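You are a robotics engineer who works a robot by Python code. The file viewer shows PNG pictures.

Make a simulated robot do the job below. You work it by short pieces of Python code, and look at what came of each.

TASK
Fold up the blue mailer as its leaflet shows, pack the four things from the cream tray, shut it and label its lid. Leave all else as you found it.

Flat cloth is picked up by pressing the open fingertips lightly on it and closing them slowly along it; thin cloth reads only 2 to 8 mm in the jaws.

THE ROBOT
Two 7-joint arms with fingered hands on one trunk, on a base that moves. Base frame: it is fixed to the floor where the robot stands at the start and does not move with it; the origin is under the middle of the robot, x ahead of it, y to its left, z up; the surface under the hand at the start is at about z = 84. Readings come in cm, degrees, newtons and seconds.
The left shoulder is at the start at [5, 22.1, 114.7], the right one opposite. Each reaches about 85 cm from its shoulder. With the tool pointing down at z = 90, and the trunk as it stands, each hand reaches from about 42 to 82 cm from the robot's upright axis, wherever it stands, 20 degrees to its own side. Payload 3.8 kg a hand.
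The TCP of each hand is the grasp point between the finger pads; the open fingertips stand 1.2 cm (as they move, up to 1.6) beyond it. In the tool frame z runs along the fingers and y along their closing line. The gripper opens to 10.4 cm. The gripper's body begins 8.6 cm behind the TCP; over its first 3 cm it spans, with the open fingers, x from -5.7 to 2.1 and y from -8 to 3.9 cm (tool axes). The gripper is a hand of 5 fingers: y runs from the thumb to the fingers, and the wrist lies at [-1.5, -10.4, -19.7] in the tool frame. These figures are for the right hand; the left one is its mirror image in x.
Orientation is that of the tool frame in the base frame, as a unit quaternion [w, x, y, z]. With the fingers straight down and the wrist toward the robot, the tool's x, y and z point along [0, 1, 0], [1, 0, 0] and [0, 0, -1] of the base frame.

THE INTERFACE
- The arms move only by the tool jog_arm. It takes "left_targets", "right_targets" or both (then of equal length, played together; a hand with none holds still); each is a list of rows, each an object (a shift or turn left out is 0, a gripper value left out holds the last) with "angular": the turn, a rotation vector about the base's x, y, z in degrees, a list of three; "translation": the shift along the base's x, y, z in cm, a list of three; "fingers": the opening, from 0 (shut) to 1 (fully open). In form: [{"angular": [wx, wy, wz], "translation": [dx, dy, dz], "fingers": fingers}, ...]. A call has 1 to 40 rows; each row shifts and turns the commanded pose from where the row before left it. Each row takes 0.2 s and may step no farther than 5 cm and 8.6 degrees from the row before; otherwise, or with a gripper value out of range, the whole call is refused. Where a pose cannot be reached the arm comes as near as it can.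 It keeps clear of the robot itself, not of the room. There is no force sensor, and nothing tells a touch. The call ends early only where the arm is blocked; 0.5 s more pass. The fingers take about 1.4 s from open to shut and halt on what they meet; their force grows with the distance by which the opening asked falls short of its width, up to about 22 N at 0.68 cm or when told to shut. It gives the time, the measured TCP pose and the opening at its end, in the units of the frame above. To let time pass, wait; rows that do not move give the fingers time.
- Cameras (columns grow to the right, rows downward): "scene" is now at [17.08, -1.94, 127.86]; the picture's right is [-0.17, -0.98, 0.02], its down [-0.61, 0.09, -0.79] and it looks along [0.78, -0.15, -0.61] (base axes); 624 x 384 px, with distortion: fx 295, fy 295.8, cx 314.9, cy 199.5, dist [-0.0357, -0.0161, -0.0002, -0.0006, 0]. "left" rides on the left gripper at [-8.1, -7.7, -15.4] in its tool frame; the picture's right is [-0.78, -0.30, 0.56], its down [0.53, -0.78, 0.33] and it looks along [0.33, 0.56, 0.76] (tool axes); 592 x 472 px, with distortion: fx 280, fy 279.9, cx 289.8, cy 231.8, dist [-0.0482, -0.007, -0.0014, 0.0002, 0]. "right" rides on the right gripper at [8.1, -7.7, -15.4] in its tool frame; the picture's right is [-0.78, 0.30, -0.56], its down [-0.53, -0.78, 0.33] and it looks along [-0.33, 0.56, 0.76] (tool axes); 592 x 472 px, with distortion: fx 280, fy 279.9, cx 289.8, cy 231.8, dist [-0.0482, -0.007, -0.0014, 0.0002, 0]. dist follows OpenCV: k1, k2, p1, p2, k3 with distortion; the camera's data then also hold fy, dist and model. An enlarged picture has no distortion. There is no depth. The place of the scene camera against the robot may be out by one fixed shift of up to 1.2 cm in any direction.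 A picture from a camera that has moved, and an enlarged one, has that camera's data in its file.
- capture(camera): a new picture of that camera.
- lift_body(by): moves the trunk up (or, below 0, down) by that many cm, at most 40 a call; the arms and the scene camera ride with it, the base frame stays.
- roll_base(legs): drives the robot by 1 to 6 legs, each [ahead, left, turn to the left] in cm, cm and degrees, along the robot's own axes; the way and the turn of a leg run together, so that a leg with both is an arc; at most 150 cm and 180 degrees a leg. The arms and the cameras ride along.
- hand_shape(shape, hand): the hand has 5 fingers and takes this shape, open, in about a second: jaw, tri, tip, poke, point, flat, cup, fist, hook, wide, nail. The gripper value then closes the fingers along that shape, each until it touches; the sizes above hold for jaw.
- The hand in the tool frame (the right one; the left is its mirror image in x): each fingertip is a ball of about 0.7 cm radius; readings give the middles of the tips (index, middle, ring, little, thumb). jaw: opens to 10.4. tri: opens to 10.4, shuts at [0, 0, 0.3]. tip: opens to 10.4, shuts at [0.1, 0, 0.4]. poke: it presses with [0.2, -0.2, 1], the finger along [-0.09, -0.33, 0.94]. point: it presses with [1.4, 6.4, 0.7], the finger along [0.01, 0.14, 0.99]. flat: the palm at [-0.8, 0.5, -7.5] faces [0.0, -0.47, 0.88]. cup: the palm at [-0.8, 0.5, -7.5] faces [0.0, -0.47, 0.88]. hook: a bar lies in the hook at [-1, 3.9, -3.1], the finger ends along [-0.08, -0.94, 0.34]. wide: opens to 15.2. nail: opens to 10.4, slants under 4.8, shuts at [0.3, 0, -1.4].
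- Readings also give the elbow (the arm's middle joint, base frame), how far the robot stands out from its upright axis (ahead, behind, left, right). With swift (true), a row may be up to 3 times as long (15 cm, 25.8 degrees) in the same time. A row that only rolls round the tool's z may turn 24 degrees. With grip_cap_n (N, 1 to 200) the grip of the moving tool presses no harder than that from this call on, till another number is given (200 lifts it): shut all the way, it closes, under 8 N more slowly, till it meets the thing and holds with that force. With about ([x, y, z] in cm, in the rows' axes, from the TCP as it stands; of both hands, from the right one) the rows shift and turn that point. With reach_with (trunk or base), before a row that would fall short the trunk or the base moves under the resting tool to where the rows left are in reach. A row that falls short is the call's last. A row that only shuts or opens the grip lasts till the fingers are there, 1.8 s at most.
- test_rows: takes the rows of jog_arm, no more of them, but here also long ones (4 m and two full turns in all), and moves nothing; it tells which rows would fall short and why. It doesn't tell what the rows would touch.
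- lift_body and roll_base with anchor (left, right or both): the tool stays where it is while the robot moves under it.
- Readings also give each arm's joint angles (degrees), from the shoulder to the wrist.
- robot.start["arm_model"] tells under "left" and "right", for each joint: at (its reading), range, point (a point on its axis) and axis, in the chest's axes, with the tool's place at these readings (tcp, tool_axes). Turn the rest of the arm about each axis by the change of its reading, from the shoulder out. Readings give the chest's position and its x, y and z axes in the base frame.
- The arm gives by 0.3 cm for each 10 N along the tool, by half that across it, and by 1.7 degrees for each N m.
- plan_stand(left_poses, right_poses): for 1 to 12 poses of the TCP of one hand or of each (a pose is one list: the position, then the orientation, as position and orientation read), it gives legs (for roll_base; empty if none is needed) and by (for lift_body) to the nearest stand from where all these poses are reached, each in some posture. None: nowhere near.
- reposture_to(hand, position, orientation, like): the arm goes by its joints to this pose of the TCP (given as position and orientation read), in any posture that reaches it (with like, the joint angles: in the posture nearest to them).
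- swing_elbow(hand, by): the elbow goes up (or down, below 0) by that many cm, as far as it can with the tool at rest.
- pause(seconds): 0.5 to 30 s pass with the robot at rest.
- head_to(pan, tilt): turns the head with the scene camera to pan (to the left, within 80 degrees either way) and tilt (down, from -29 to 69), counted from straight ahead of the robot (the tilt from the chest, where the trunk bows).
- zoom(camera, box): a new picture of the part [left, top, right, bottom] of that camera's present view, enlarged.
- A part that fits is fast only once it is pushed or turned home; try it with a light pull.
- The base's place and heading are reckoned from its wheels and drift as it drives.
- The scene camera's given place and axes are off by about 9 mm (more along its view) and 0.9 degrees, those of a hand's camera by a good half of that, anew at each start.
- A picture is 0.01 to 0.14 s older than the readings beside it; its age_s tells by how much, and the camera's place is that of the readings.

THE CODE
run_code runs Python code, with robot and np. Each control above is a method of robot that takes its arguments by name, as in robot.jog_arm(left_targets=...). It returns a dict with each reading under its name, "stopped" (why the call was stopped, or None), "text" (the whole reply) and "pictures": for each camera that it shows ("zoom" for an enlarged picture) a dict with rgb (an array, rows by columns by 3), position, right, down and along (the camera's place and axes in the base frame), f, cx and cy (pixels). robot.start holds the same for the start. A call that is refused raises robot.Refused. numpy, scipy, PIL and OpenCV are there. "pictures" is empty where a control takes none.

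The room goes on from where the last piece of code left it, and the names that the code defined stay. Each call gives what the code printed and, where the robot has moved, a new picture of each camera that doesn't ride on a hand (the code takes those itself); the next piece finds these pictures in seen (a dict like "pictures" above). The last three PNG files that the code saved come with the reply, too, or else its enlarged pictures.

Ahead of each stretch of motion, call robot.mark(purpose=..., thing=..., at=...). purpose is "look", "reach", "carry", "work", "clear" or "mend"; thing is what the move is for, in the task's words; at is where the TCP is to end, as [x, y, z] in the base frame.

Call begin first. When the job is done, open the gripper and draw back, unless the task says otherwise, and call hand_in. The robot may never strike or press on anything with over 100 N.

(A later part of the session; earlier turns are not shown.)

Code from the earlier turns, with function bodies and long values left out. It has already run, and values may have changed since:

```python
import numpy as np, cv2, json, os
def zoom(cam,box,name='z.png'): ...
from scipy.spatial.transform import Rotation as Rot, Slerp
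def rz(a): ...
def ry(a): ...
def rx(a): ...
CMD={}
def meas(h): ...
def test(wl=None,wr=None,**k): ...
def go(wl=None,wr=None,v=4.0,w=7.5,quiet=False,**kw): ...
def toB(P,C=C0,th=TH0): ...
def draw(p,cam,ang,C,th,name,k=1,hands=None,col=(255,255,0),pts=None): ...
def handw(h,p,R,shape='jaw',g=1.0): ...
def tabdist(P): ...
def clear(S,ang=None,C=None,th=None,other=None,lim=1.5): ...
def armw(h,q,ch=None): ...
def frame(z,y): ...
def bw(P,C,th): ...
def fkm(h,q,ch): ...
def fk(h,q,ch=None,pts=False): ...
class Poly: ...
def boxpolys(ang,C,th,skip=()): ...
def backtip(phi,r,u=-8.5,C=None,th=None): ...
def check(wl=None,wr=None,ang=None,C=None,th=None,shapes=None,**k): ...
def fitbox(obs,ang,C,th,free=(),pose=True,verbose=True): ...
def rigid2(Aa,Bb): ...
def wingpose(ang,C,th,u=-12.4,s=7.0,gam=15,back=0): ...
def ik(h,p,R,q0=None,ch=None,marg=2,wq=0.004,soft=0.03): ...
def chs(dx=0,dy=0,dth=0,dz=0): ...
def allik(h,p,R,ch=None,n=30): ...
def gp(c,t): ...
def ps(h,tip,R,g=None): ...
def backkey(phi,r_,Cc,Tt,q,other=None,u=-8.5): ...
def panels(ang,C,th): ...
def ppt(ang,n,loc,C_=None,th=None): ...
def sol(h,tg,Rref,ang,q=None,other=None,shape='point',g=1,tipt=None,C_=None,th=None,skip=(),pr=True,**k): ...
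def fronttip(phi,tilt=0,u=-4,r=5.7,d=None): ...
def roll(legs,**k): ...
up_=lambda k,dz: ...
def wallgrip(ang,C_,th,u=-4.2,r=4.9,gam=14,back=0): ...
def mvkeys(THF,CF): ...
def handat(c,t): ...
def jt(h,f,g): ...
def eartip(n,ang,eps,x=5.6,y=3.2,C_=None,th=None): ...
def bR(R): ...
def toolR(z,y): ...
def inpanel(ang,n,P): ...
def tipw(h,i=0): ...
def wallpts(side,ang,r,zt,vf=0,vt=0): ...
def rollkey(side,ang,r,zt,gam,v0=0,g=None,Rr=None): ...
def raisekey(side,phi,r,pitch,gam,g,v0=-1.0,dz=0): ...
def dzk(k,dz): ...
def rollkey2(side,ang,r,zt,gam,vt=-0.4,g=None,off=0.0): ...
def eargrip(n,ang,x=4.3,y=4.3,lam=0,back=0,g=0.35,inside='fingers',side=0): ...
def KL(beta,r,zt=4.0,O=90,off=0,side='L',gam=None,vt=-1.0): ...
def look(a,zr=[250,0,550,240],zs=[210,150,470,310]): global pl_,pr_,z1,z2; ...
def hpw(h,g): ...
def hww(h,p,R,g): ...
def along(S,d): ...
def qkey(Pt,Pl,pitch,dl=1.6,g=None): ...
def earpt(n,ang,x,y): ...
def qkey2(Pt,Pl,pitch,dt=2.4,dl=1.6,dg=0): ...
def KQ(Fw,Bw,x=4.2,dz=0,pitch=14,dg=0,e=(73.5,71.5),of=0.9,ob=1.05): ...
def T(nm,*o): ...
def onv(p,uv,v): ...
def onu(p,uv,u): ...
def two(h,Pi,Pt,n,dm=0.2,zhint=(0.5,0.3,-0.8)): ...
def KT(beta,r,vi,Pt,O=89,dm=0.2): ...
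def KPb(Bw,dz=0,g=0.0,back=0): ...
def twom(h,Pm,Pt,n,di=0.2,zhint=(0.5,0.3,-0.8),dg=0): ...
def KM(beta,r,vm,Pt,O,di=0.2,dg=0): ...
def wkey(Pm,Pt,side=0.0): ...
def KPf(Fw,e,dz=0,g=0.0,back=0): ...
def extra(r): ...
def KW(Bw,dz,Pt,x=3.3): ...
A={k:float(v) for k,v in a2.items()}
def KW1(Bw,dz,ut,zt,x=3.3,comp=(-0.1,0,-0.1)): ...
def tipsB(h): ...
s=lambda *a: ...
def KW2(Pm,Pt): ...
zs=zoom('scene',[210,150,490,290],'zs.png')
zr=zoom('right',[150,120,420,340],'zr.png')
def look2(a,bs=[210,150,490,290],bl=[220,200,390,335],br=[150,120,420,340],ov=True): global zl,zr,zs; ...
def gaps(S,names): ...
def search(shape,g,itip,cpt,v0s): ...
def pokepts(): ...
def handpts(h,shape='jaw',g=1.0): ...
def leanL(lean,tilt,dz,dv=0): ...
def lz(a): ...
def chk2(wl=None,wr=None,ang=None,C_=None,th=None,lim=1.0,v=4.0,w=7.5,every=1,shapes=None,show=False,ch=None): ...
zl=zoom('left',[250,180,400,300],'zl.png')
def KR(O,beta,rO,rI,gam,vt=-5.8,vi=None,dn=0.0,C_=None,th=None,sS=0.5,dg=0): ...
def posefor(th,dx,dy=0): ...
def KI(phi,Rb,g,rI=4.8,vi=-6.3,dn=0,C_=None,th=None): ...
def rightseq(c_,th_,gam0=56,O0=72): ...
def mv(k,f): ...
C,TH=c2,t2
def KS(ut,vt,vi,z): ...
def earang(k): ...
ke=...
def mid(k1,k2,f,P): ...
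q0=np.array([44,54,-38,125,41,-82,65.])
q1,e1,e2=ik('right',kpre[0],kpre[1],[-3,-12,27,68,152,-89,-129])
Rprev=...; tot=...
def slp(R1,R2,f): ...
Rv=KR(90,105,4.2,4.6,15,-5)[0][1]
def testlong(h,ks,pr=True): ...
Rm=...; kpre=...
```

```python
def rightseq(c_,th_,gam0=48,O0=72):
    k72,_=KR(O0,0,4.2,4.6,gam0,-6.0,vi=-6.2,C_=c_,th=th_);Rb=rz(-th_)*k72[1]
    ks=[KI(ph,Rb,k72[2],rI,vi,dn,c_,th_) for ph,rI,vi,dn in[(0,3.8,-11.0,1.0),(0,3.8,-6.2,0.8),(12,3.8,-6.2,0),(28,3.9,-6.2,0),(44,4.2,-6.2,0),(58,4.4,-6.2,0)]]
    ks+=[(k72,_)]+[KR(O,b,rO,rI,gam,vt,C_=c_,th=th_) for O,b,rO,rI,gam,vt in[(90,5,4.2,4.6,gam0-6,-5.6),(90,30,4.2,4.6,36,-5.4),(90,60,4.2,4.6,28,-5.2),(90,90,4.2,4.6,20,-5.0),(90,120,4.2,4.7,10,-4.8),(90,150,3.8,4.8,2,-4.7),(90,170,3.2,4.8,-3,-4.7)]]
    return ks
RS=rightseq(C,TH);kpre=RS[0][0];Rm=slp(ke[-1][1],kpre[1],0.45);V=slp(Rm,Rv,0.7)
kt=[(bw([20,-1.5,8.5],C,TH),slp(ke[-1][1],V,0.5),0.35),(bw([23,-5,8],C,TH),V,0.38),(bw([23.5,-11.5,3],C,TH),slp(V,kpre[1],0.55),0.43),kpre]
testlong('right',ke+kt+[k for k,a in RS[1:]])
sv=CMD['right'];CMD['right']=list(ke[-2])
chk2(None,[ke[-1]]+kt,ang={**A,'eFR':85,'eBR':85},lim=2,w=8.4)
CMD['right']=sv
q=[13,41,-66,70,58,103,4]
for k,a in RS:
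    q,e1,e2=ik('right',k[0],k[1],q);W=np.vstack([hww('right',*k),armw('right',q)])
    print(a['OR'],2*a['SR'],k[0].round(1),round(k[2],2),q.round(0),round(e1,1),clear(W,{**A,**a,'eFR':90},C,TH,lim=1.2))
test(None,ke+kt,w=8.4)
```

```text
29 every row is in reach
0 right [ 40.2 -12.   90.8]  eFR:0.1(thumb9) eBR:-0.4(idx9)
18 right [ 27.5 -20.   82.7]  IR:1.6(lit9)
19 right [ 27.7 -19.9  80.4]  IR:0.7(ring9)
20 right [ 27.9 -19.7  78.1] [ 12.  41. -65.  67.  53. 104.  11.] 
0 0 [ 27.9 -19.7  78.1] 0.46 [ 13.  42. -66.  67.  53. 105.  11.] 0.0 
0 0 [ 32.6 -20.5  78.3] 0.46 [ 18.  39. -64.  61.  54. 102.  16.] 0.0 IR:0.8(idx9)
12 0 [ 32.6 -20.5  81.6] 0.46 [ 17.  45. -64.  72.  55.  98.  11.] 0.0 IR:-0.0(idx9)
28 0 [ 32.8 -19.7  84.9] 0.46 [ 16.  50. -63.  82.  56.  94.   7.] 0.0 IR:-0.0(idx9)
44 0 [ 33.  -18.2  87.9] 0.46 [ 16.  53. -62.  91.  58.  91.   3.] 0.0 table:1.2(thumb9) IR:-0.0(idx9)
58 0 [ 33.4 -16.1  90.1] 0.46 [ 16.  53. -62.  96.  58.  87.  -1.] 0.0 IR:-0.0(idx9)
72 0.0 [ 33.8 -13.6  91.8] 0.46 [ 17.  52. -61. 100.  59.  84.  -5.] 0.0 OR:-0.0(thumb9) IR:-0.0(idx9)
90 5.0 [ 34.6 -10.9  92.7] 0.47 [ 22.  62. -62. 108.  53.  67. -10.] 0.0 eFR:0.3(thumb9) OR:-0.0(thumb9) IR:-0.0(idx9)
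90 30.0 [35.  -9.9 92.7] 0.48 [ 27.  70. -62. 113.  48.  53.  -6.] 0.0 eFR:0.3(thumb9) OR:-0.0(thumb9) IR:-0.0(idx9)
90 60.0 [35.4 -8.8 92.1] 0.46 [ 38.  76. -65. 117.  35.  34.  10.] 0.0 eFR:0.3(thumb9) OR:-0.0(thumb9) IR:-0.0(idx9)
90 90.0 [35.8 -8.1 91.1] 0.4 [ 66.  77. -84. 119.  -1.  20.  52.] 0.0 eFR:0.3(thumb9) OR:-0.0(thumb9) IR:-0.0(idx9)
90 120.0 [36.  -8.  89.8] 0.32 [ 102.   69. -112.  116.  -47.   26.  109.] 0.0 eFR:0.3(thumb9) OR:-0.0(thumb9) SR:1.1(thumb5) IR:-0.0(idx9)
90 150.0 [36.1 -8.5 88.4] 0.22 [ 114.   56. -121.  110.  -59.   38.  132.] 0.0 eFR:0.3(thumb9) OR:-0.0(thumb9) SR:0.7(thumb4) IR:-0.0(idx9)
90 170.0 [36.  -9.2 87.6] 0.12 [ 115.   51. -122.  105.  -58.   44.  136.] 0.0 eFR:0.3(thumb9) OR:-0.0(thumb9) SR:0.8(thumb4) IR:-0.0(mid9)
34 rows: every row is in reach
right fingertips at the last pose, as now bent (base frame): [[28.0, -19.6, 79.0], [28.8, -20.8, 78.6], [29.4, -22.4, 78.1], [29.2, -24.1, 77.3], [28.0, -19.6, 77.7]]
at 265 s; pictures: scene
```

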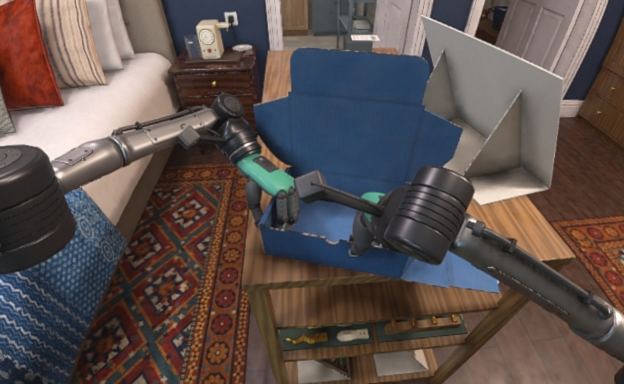

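```python
robot.mark(purpose='work',thing='blue mailer: right ears in',at=list(map(float,ke[8][0])))
p,R,g=CMD['right']
w_=[(p,R,0.13,2)]+[(*k,n) for k,n in zip(ke[1:],[1,1,1,1,1,2,2,2,2,1,2])]
r=go(None,w_,v=4.5)
look2({**A,'eFR':88,'eBR':88},bs=[300,160,510,310],bl=[100,80,340,270],br=[100,150,420,430])
```

```text
left [40.16 13.03 86.14] err [ 0.34 -0.24  0.4 ] rot err [-0.2 -1.8 -0.3] w 0.57 J [86.8, 20.8, -92.8, 44.8, 134.5, -96.5, -81.0] elb [22.83, 32.95, 109.04]
right [ 39.8  -14.48  91.74] err [ 0.01 -0.02  0.3 ] rot err [-0.   0.   0.1] w 4.29 J [42.4, 52.4, -35.1, 124.9, 40.5, -83.8, 62.9] elb [7.65, -41.29, 100.09]
t 270.1 chest [-8.78, 2.97, 115.3] base [-10.08, 3.19, 0.2] stopped None
at 270 s; pictures: scene, zs.png, zl.png, zr.png
```

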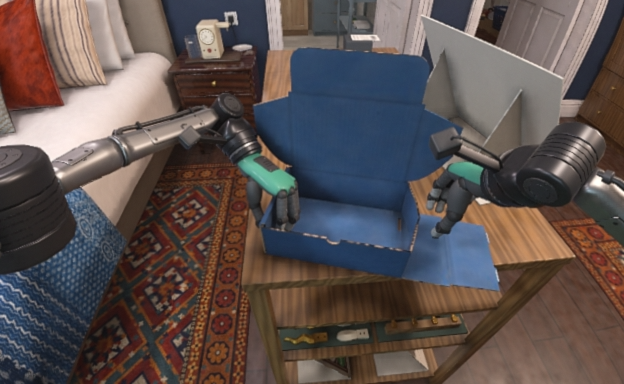

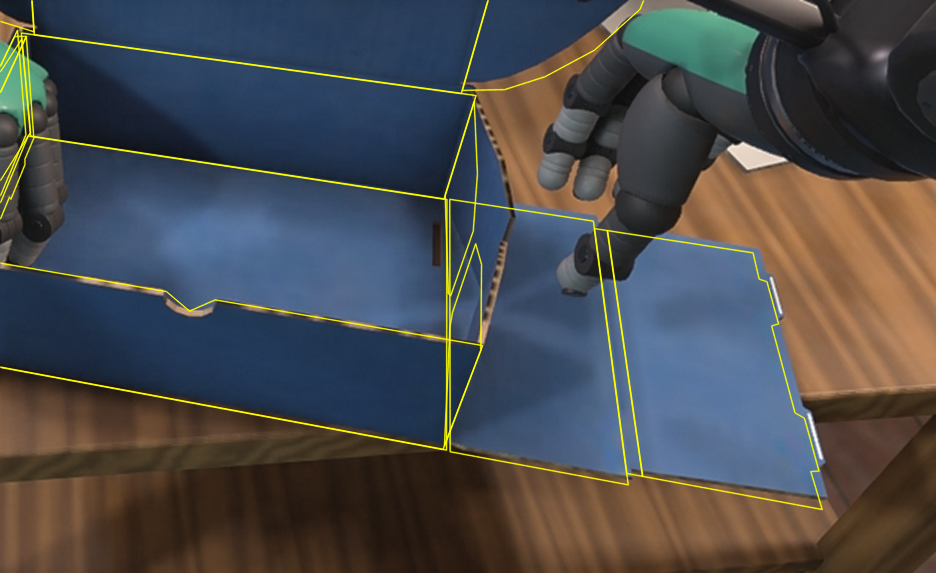

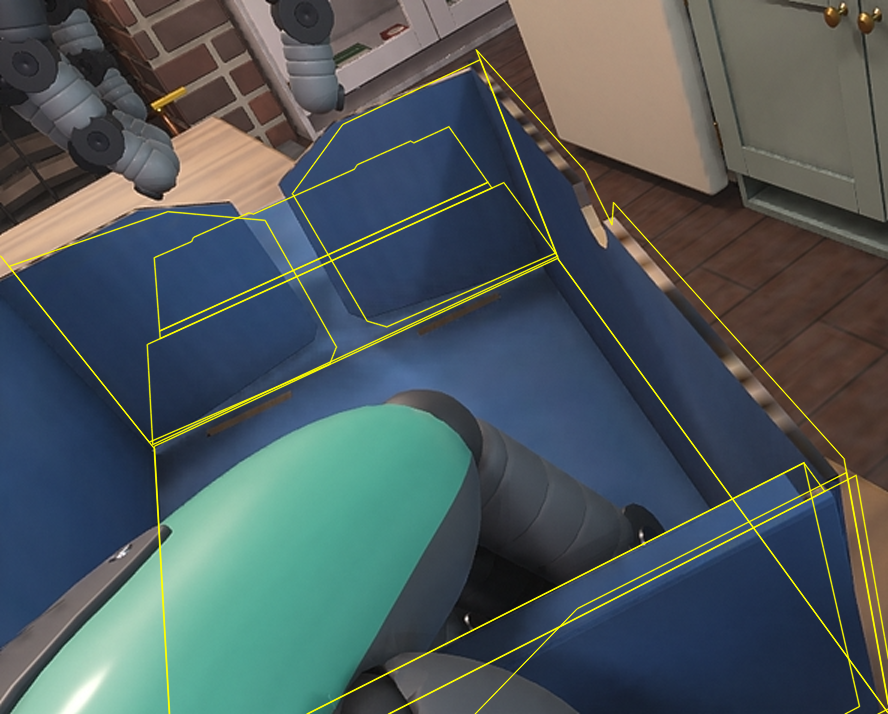

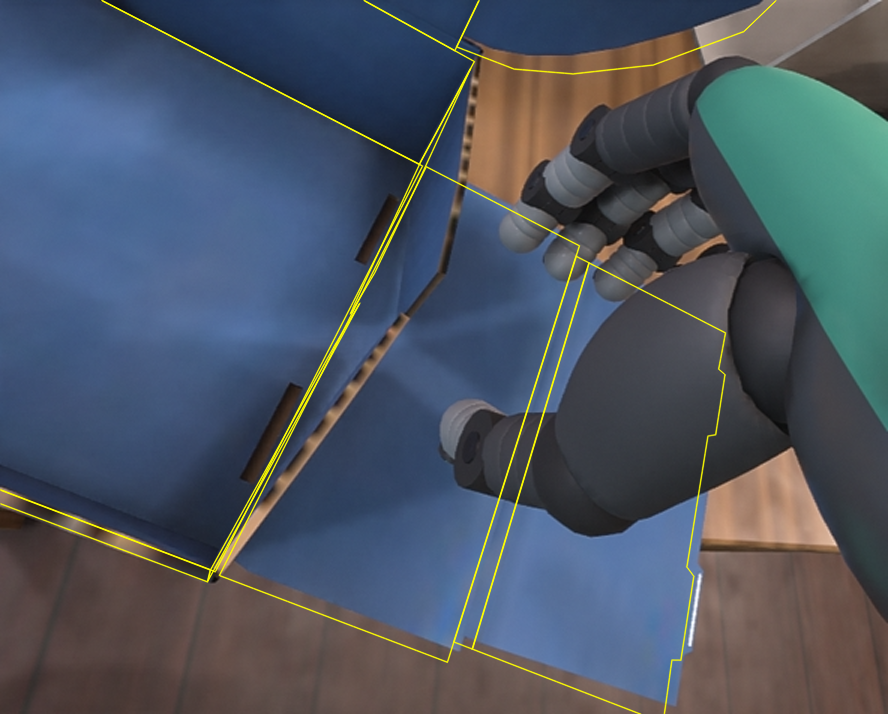

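```python
a2,c2,t2=fitbox([('scene',zs,[('F',0,s(447,444)),('F',6,s(484,345)),('IR',2,s(826,497)),('IR',11,s(758,249)),('OR',2,s(632,474)),('OR',3,s(596,215)),('L',1,s(463,86))]),
 ('right',zr,[('OR',2,s(450,646)),('IR',2,s(675,705)),('eBR',3,s(443,272)),('eFR',3,s(406,317)),('F',6,s(213,578))]),
 ('left',zl,[('eBR',3,s(231,203)),('eFR',3,s(280,187)),('bot',1,s(557,259)),('bot',2,s(153,444)),('OL',3,s(840,492))])],{**A,'eFR':80},C,TH,free=['F','B','eBR','eFR'])
A.update(a2);C,TH=c2,t2
for vt,vi,ut in[(-5.2,4.9,8.2),(-5.4,5.1,8.0),(-5.6,5.3,7.9)]: print(earang(KS(ut,vt,vi,5.4)))
```

```text
C [42.72  0.69 84.25] th -99.3 {'B': np.float64(90.8), 'L': -2.0, 'F': np.float64(88.4), 'eBR': np.float64(74.5), 'eFR': np.float64(79.4), 'eBL': 81.2, 'eFL': 92.3, 'OL': np.float64(89.7), 'SL': 80, 'IL': 100} res [-0.  -0.1  0.1 -0.1 -0.1  0.2 -0.3 -0.1 -0.   0.2 -0.1  0.1  0.  -0.   0.2  0.1 -0.2  0.2 -0.   0.  -0.1 -0.   0.2 -0.1  0.  -0.1  0.1 -0.4 -0.4  0.  -0.4
  0.2 -0.1 -0.3]
[153, 155]
[156, 158]
[159, 161]
at 270 s; pictures: none, as the robot has not moved
```

```python
ke2=[KS(12.6,-3.2,3.2,5.6),KS(10.0,-3.7,3.5,5.5),KS(8.5,-4.7,4.4,5.4),KS(8.0,-5.4,5.25,5.4),KS(8.0,-5.4,5.25,5.4),KS(10.0,-3.6,3.5,5.6),KS(15,-3.2,3.0,7.0)]
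RS=rightseq(C,TH);kpre=KI(0,rz(-TH)*RS[0][0][1],RS[0][0][2],3.8,-11.8,1.0)[0];Rm=slp(ke2[-1][1],kpre[1],0.45);V=slp(Rm,Rv,0.7)
kt=[(bw([20,-1.5,8.5],C,TH),slp(ke2[-1][1],V,0.5),0.35),(bw([23,-5,8],C,TH),V,0.38),(bw([23.5,-12,3],C,TH),slp(V,kpre[1],0.55),0.43),kpre]
w_=[(*k,n) for k,n in zip(ke2,[2,1,1,2,2,2,2])]
t=testlong('right',ke2+kt+[k for k,a in RS[1:]])
if 'every row' in t:
    robot.mark(purpose='work',thing='blue mailer: right ears in',at=list(map(float,ke2[3][0])))
    r=go(None,w_,quiet=True)
    robot.mark(purpose='reach',thing='blue mailer: right end flap',at=list(map(float,kpre[0])))
    r=go(None,kt,w=8.4)
    look2({**A,'eFR':86,'eBR':86},bs=[300,160,540,340],bl=[100,80,340,270],br=[0,0,592,472])
```

```text
24 every row is in reach
left [40.03 12.91 86.16] err [ 0.21 -0.36  0.42] rot err [-0.2 -1.1 -0.5] w 0.54 J [86.8, 20.6, -92.9, 44.5, 134.6, -97.1, -80.9] elb [23.09, 32.51, 109.16]
right [ 27.37 -19.89  78.28] err [-0.09 -0.04  0.14] rot err [ 0.4 -0.1 -0. ] w 6.96 J [11.5, 42.0, -63.9, 68.2, 52.2, 104.4, 11.3] elb [-1.82, -36.4, 91.04]
t 277.9 chest [-8.94, 3.05, 115.28] base [-10.08, 3.19, 0.2] stopped None
at 278 s; pictures: scene, zs.png, zl.png, zr.png
```

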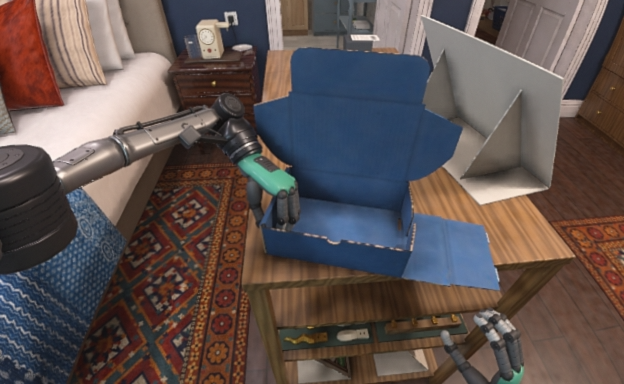

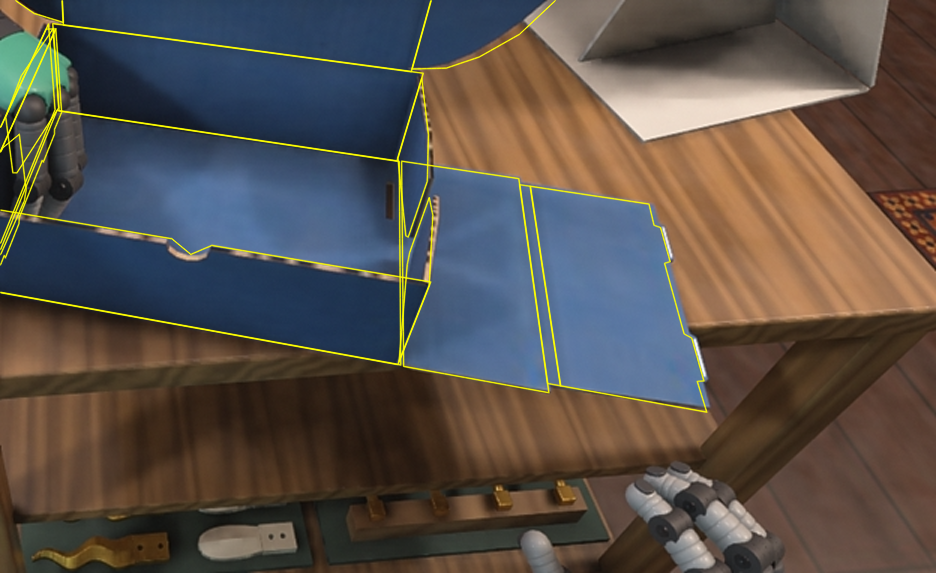

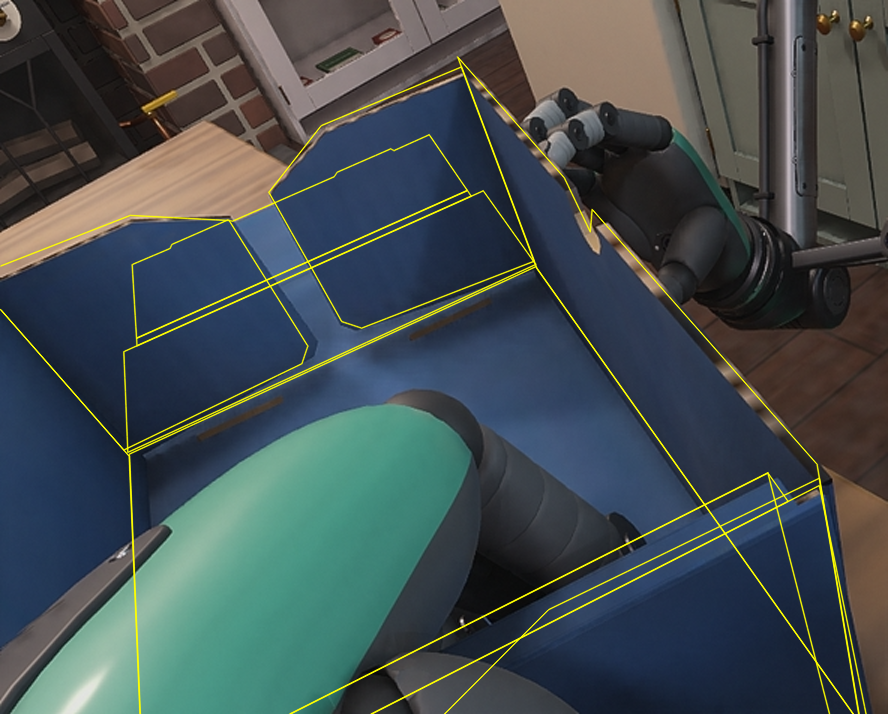

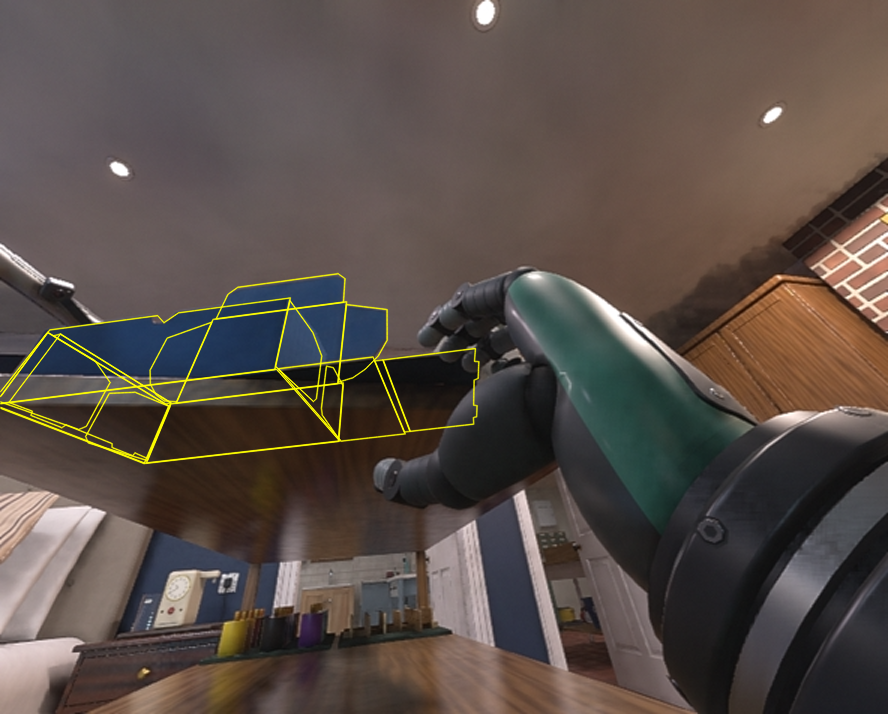

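```python
A.update(eFR=84,eBR=85)
p,R,g=CMD['left'];kl_=(p+[0,0,-0.25],lz(0.8)*R,0.0)
wr=[(*RS[i][0],n) for i,n in zip(range(1,8),[2,2,2,2,2,2,3])]
robot.mark(purpose='work',thing='blue mailer: right end wall up',at=list(map(float,wr[-1][0])))
r=go([kl_]+[None]*6,wr)
print(tipsB('right'))
look2({**A,**RS[7][1],'eFR':90,'eBR':90},bs=[280,120,520,320],bl=[60,0,400,270],br=[0,0,592,472])
```

```text
left [40.07 12.91 86.15] err [ 0.25 -0.36  0.66] rot err [-0.4 -1.7 -0.4] w 0.54 J [86.6, 19.9, -92.8, 43.1, 134.6, -97.8, -81.2] elb [22.96, 32.32, 108.75]
right [ 34.83 -11.31  92.98] err [-0.06 -0.16  0.26] rot err [ 0.3  0.1 -0.3] w 7.07 J [21.5, 62.3, -60.5, 107.2, 53.0, 66.4, -8.4] elb [0.16, -43.87, 99.72]
t 282.0 chest [-8.94, 2.91, 115.23] base [-10.08, 3.19, 0.2] stopped None
[[12.42 -6.02 12.92]
 [13.69 -4.74 12.92]
 [15.04 -3.76 13.03]
 [16.86 -3.58 13.  ]
 [12.88 -5.48  4.38]]
at 282 s; pictures: scene, zs.png, zl.png, zr.png
```

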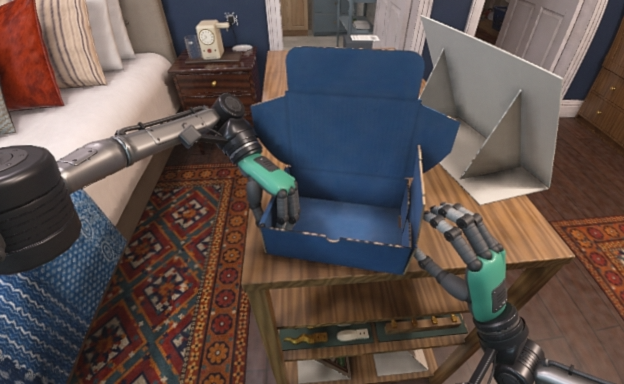

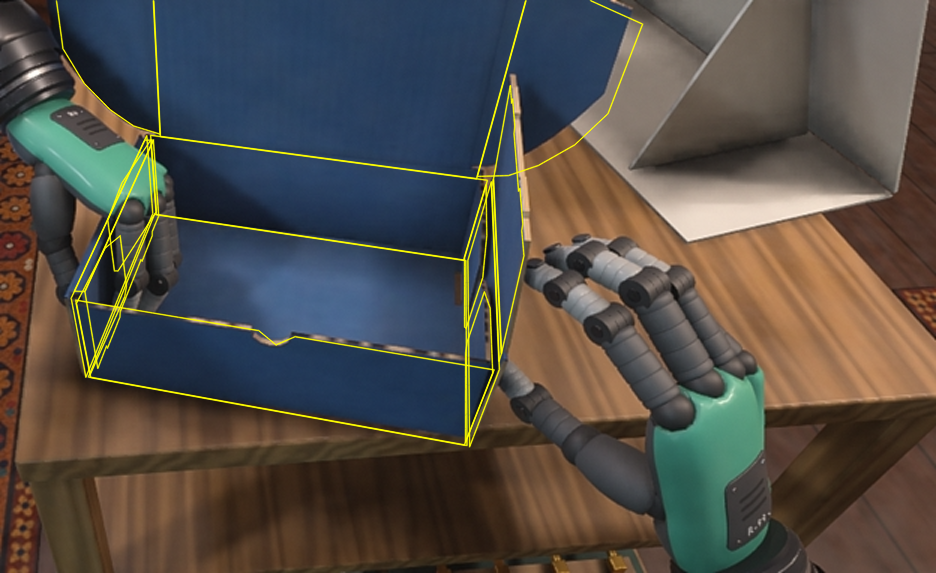

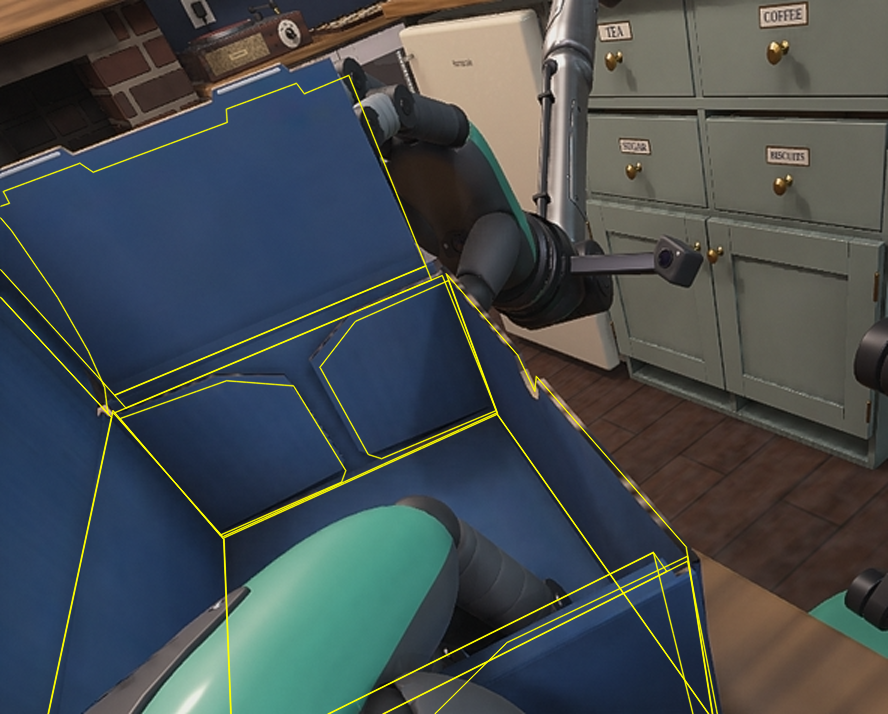

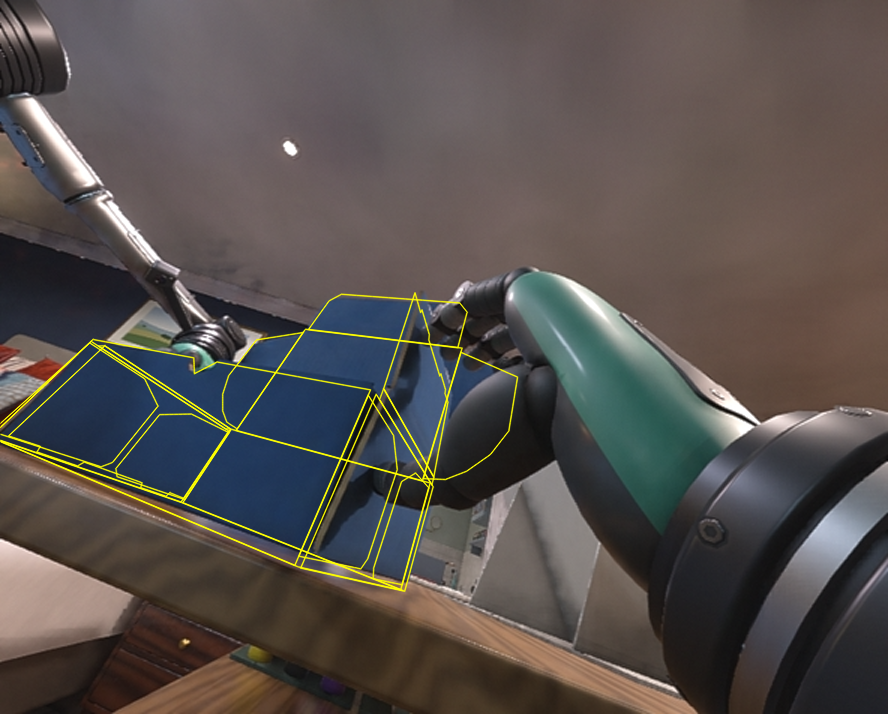

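```python
zs=zoom('scene',[340,130,470,290],'zs.png');zr=zoom('right',[170,180,330,410],'zr.png');zl=zoom('left',[70,100,290,240],'zl.png')
a1={**A,**RS[7][1],'eFR':90,'eBR':90}
for z_,c_,n in((zs,'scene','zs.png'),(zl,'left','zl.png'),(zr,'right','zr.png')): draw(z_,c_,a1,C,TH,n,k=1.5)
```

```text
at 282 s; pictures: zs.png, zl.png, zr.png
```

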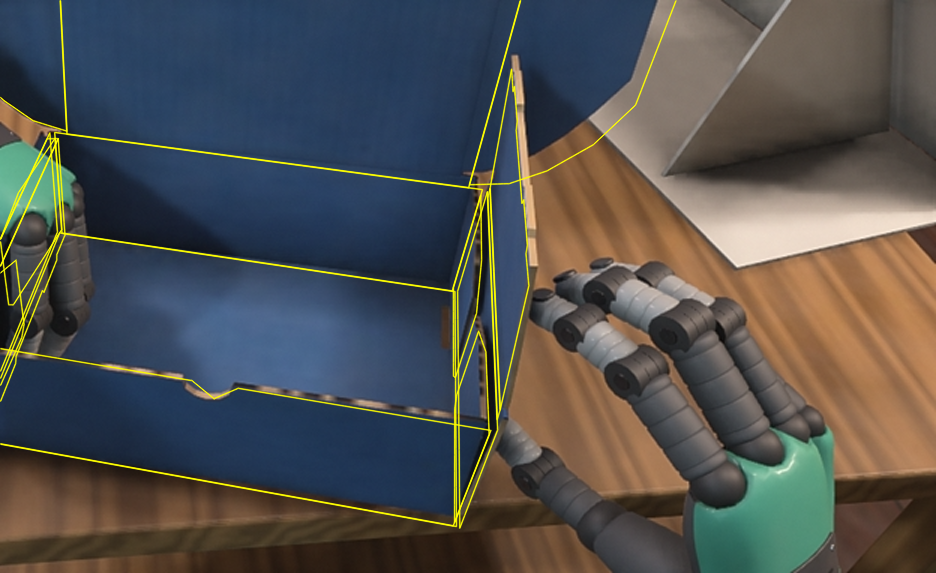

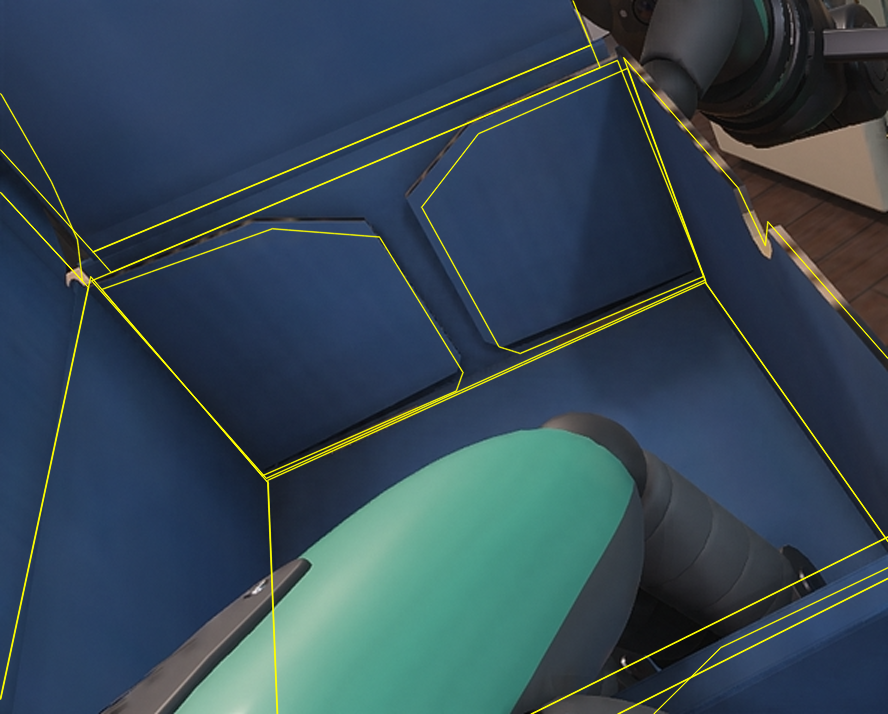

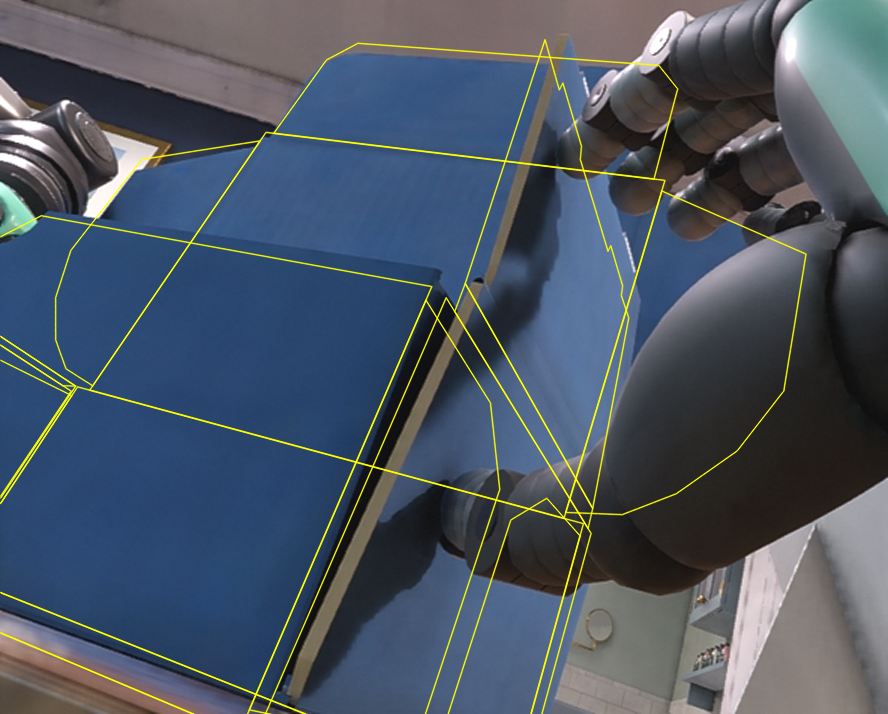

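```python
off=rz(TH).apply([-0.2,0.1,-0.3])
def sh(k,o): return (k[0]+o,k[1],k[2])
kr=[sh(RS[i][0],off) for i in range(8,12)]
testlong('right',kr)
robot.mark(purpose='work',thing='blue mailer: right inner wall rolled over',at=list(map(float,kr[-1][0])))
r=go(None,[(*k,3) for k in kr],grip_cap_n=8)
print(tipsB('right'))
look2({**A,**RS[11][1],'eFR':90,'eBR':90},bs=[300,140,480,300],bl=[60,40,340,270],br=[100,100,450,400])
```

```text
4 every row is in reach
left [40.05 12.96 86.11] err [ 0.23 -0.31  0.62] rot err [ 0.  -1.7 -0.7] w 0.54 J [86.7, 19.7, -92.9, 42.9, 134.5, -97.9, -81.2] elb [22.96, 32.21, 109.02]
right [36.59 -8.15 89.73] err [ 0.12 -0.13  0.25] rot err [-0.1 -0.3 -0.5] w 4.79 J [101.6, 68.1, -111.1, 114.8, -46.7, 26.3, 109.0] elb [8.72, -45.31, 114.2]
t 284.9 chest [-8.96, 2.87, 115.21] base [-10.08, 3.19, 0.2] stopped None
[[ 6.36 -5.08  6.13]
 [ 6.57 -3.46  6.39]
 [ 7.29 -1.85  7.04]
 [ 7.65 -0.67  8.41]
 [12.42 -4.54  4.13]]
at 285 s; pictures: scene, zs.png, zl.png, zr.png
```

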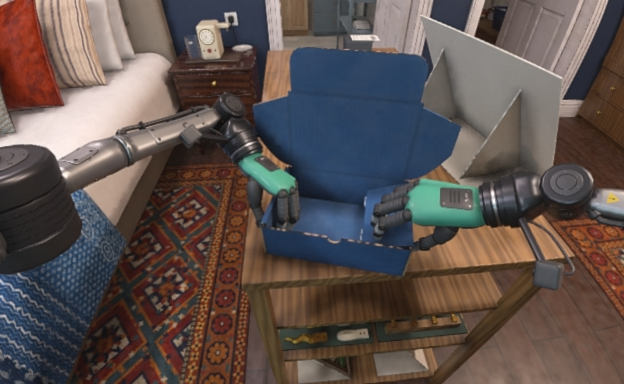

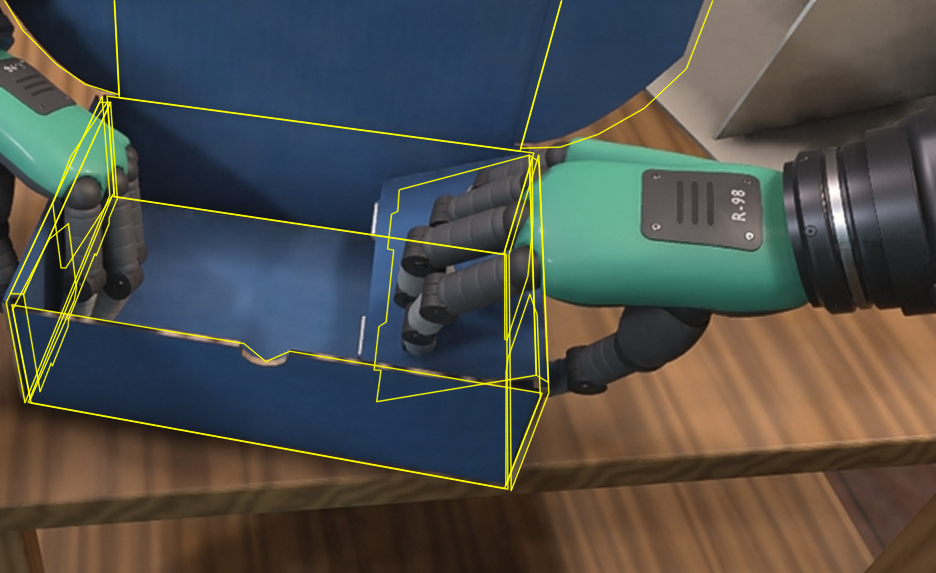

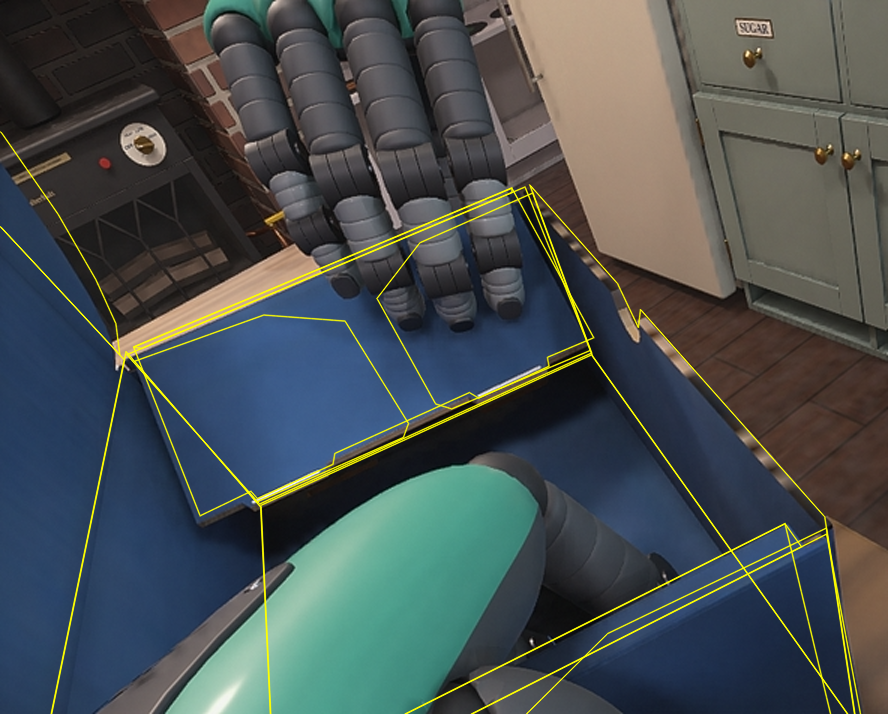

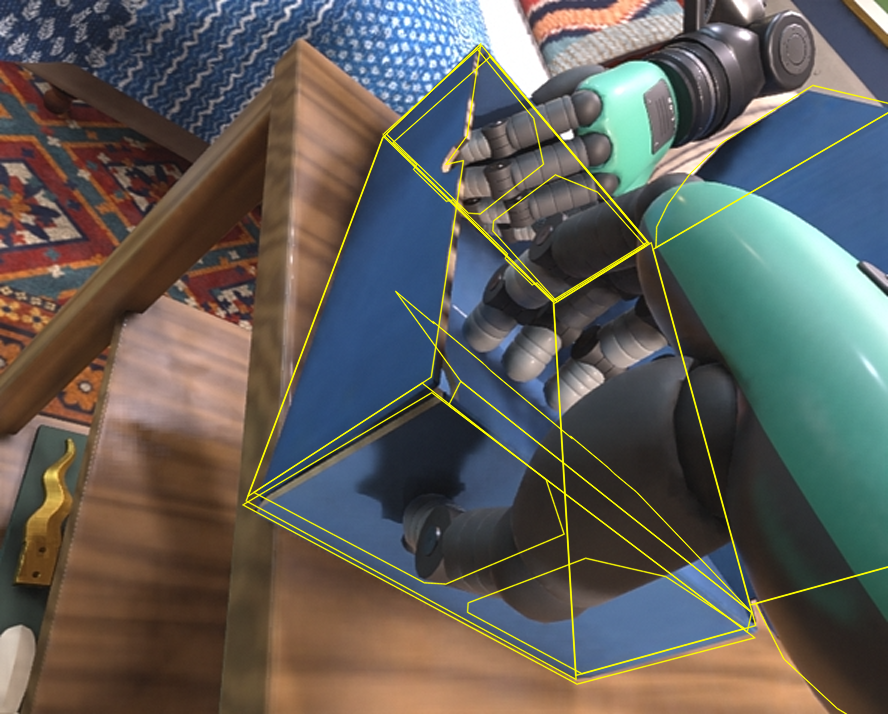

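```python
a2,c2,t2=fitbox([('scene',zs,[('F',0,s(506,480)),('F',1,s(28,401)),('F',6,s(540,385)),('F',2,s(14,306)),('L',1,s(517,144)),('bot',3,s(113,195))]),
 ('right',zr,[('bot',1,s(254,499)),('F',2,s(481,48)),('F',1,s(386,135)),('F',6,s(441,377))]),
 ('left',zl,[('IR',11,s(198,524)),('F',2,s(829,523))])],{**A,'OR':90,'SR':50,'IR':68},C,TH,free=['F','B','IR'])
A.update(a2);C,TH=c2,t2
pl,Rl=meas('left');Pb=toB(pl,C,TH)[0];Rb=(rz(-TH)*Rl).as_matrix();print(Pb,Rb,tipsB('left'))
M=np.diag([-1,1,1.]);RbR=Rot.from_matrix(M@Rb@M);PbR=M@Pb;PbR[0]=11.45;PbR[1]=-4.4
kfin=(bw(PbR,C,TH),rz(TH)*RbR,0.0)
k150,a150=KR(90,148,3.6,5.0,-3,-4.6);k168,a168=KR(90,166,2.9,5.3,-11,-4.6)
kcl=(kfin[0]+[0,0,0.45],slp(k168[1],kfin[1],0.7),0.0)
o2=rz(TH).apply([-0.15,0,-0.2])
ks=[sh(k150,o2),sh(k168,o2),sh(kcl,o2),kfin]
testlong('right',ks)
q=None
for k,a in zip(ks,[a150,a168,dict(OR=90,SR=62,IR=118),dict(OR=90,SR=80,IR=100)]):
    q,e1,e2=ik('right',k[0],k[1],q);W=np.vstack([hww('right',*k),armw('right',q)])
    print(k[0].round(1),round(k[2],2),q.round(0),round(e1,1),clear(W,{**A,**a,'eFR':90,'eBR':90},C,TH,lim=2))
```

```text
C [42.94  0.77 84.25] th -98.9 {'B': np.float64(89.0), 'L': -2.0, 'F': np.float64(88.2), 'eBR': 85, 'eFR': 84, 'eBL': 81.2, 'eFL': 92.3, 'OL': np.float64(89.7), 'SL': 80, 'IL': 100, 'OR': 90, 'SR': 50, 'IR': np.float64(73.6)} res [-0.2  0.1  0.1 -0.   0.   0.1 -0.1 -0.2 -0.1  0.  -0.2 -0.1  0.   0.1  0.  -0.2 -0.1  0.2 -0.   0.1  0.  -0.1 -0.2 -0.1]
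[-11.6   -4.74   1.86] [[ 0.23  0.97  0.05]
 [ 0.88 -0.19 -0.43]
 [-0.41  0.14 -0.9 ]] [[-10.66  -5.37   1.73]
 [-10.52  -4.05   1.24]
 [-10.33  -2.3    0.89]
 [-10.01  -0.59   1.27]
 [-12.46  -4.87   1.65]]
4 every row is in reach
[36.8 -8.5 88.1] 0.23 [ 110.   53. -118.  103.  -51.   43.  127.] 0.0 F:1.9(idx3) eFR:0.1(thumb9) OR:-0.2(thumb9) SR:0.5(thumb4) IR:-0.1(mid9)
[36.8 -9.  87. ] 0.15 [ 111.   46. -120.   95.  -49.   52.  132.] 0.0 table:1.5(mid9) bot:1.3(mid9) F:2.0(idx9) eFR:0.1(thumb9) OR:-0.2(thumb9) SR:0.4(thumb3) IR:-0.0(mid9)
[36.8 -9.7 86.4] 0.0 [ 100.   43. -112.   80.  -36.   67.  114.] 0.0 table:0.7(ring9) bot:0.5(ring9) F:2.0(idx9) eFR:-0.4(thumb9) eBR:1.0(lit9) WR:0.6(wrist) OR:-0.7(thumb9) SR:0.3(palm) IR:-0.4(idx9)
[36.8 -9.9 86.1] 0.0 [  97.   40. -110.   73.  -31.   74.  108.] 0.0 table:0.4(ring9) bot:0.1(ring9) F:1.9(idx9) eFR:-0.2(thumb9) eBR:0.4(palm) WR:0.1(flange) OR:-0.5(thumb9) SR:-0.2(palm) IR:-0.7(idx9)
at 285 s; pictures: scene
```

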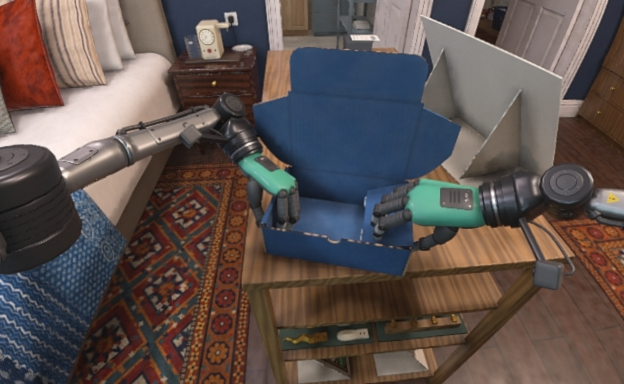

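```python
def kpress(lean,tilt,z,v=-4.5,u=11.45):
    return (bw([u,v,z],C,TH),rz(TH)*rx(-lean)*ry(tilt)*frame([0,0,-1],[-1,0,0]),0.0)
af={**A,'OR':90,'SR':85,'IR':95,'eFR':90,'eBR':90};pp,FRp=panels(af,C,TH)
S=handw('left',pl,Rl,'jaw',0.03);print('left',{n:(float(round(v.min(),2)),int(v.argmin())) for n,v in gaps(S,['SL','WL','bot']).items()})
for lean,tilt,z in[(25,7,1.9),(27,7,2.0),(29,7,2.1),(27,10,2.0),(30,4,2.15)]:
    k=kpress(lean,tilt,z);S=handw('right',k[0],k[1],'jaw',0.03)
    print(lean,tilt,z,{n:(float(round(v.min(),2)),int(v.argmin())) for n,v in gaps(S,['SR','WR','L','bot']).items()},toB(S[[9,19,29,39,49],:3],C,TH).round(1).tolist())
```

```text
left {'SL': (-0.29, 61), 'WL': (0.46, 63), 'bot': (0.15, 29)}
25 7 1.9 {'SR': (-0.84, 61), 'WR': (2.33, 62), 'L': (3.16, 30), 'bot': (0.12, 29)} [[10.6, -5.1, 1.9], [10.6, -3.6, 1.2], [10.5, -1.9, 0.8], [10.7, -0.0, 1.3], [12.4, -4.7, 1.6]]
27 7 2.0 {'SR': (-0.99, 61), 'WR': (1.96, 62), 'L': (2.93, 30), 'bot': (0.13, 29)} [[10.6, -5.1, 2.1], [10.6, -3.7, 1.2], [10.5, -2.0, 0.8], [10.7, -0.1, 1.2], [12.4, -4.7, 1.7]]
29 7 2.1 {'SR': (-1.15, 61), 'WR': (1.61, 62), 'L': (2.71, 30), 'bot': (0.14, 29)} [[10.6, -5.1, 2.2], [10.6, -3.7, 1.3], [10.5, -2.0, 0.8], [10.7, -0.1, 1.2], [12.4, -4.7, 1.8]]
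27 10 2.0 {'SR': (-0.96, 61), 'WR': (2.5, 62), 'L': (2.97, 30), 'bot': (0.18, 29)} [[10.5, -5.1, 2.1], [10.5, -3.6, 1.3], [10.5, -1.9, 0.9], [10.8, -0.1, 1.3], [12.3, -4.7, 1.6]]
30 4 2.15 {'SR': (-1.2, 61), 'WR': (0.92, 62), 'L': (2.61, 30), 'bot': (0.11, 29)} [[10.6, -5.2, 2.2], [10.6, -3.7, 1.3], [10.5, -2.0, 0.8], [10.7, -0.1, 1.1], [12.4, -4.7, 1.9]]
at 285 s; pictures: none, as the robot has not moved
```

```python
kcl=kpress(19,7,2.7,u=11.35)
ks=[(*sh(k150,o2),3),(*sh(k168,o2),3),(kcl[0],kcl[1],0.05,3),(kcl[0],kcl[1],0.0,1)]
robot.mark(purpose='work',thing='blue mailer: right inner wall against the ears',at=list(map(float,kcl[0])))
r=go(None,ks,grip_cap_n=8)
print(extra(r));print(tipsB('right'))
look2({**A,'OR':90,'SR':62,'IR':118,'eFR':90,'eBR':90},bs=[370,190,450,280],bl=[100,130,290,260],br=[200,200,330,330],ov=False)
```

```text
left [40.05 12.96 86.11] err [ 0.23 -0.31  0.62] rot err [-0.1 -1.7 -0.7] w 0.54 J [86.7, 19.6, -92.9, 43.0, 134.5, -97.9, -81.2] elb [22.96, 32.21, 109.02]
right [36.98 -9.71 87.32] err [0.25 0.04 0.37] rot err [-0.1 -0.4  0. ] w 2.56 J [101.6, 50.5, -111.9, 88.9, -36.8, 56.7, 120.2] elb [15.84, -40.07, 114.87]
t 287.7 chest [-8.98, 3.08, 115.17] base [-10.08, 3.2, 0.2] stopped None
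[]
[[ 9.2  -4.87  3.21]
 [ 9.04 -3.25  2.57]
 [ 9.06 -1.61  2.48]
 [ 9.36  0.1   3.09]
 [12.77 -4.41  2.66]]
at 288 s; pictures: scene, zs.png, zl.png, zr.png
```

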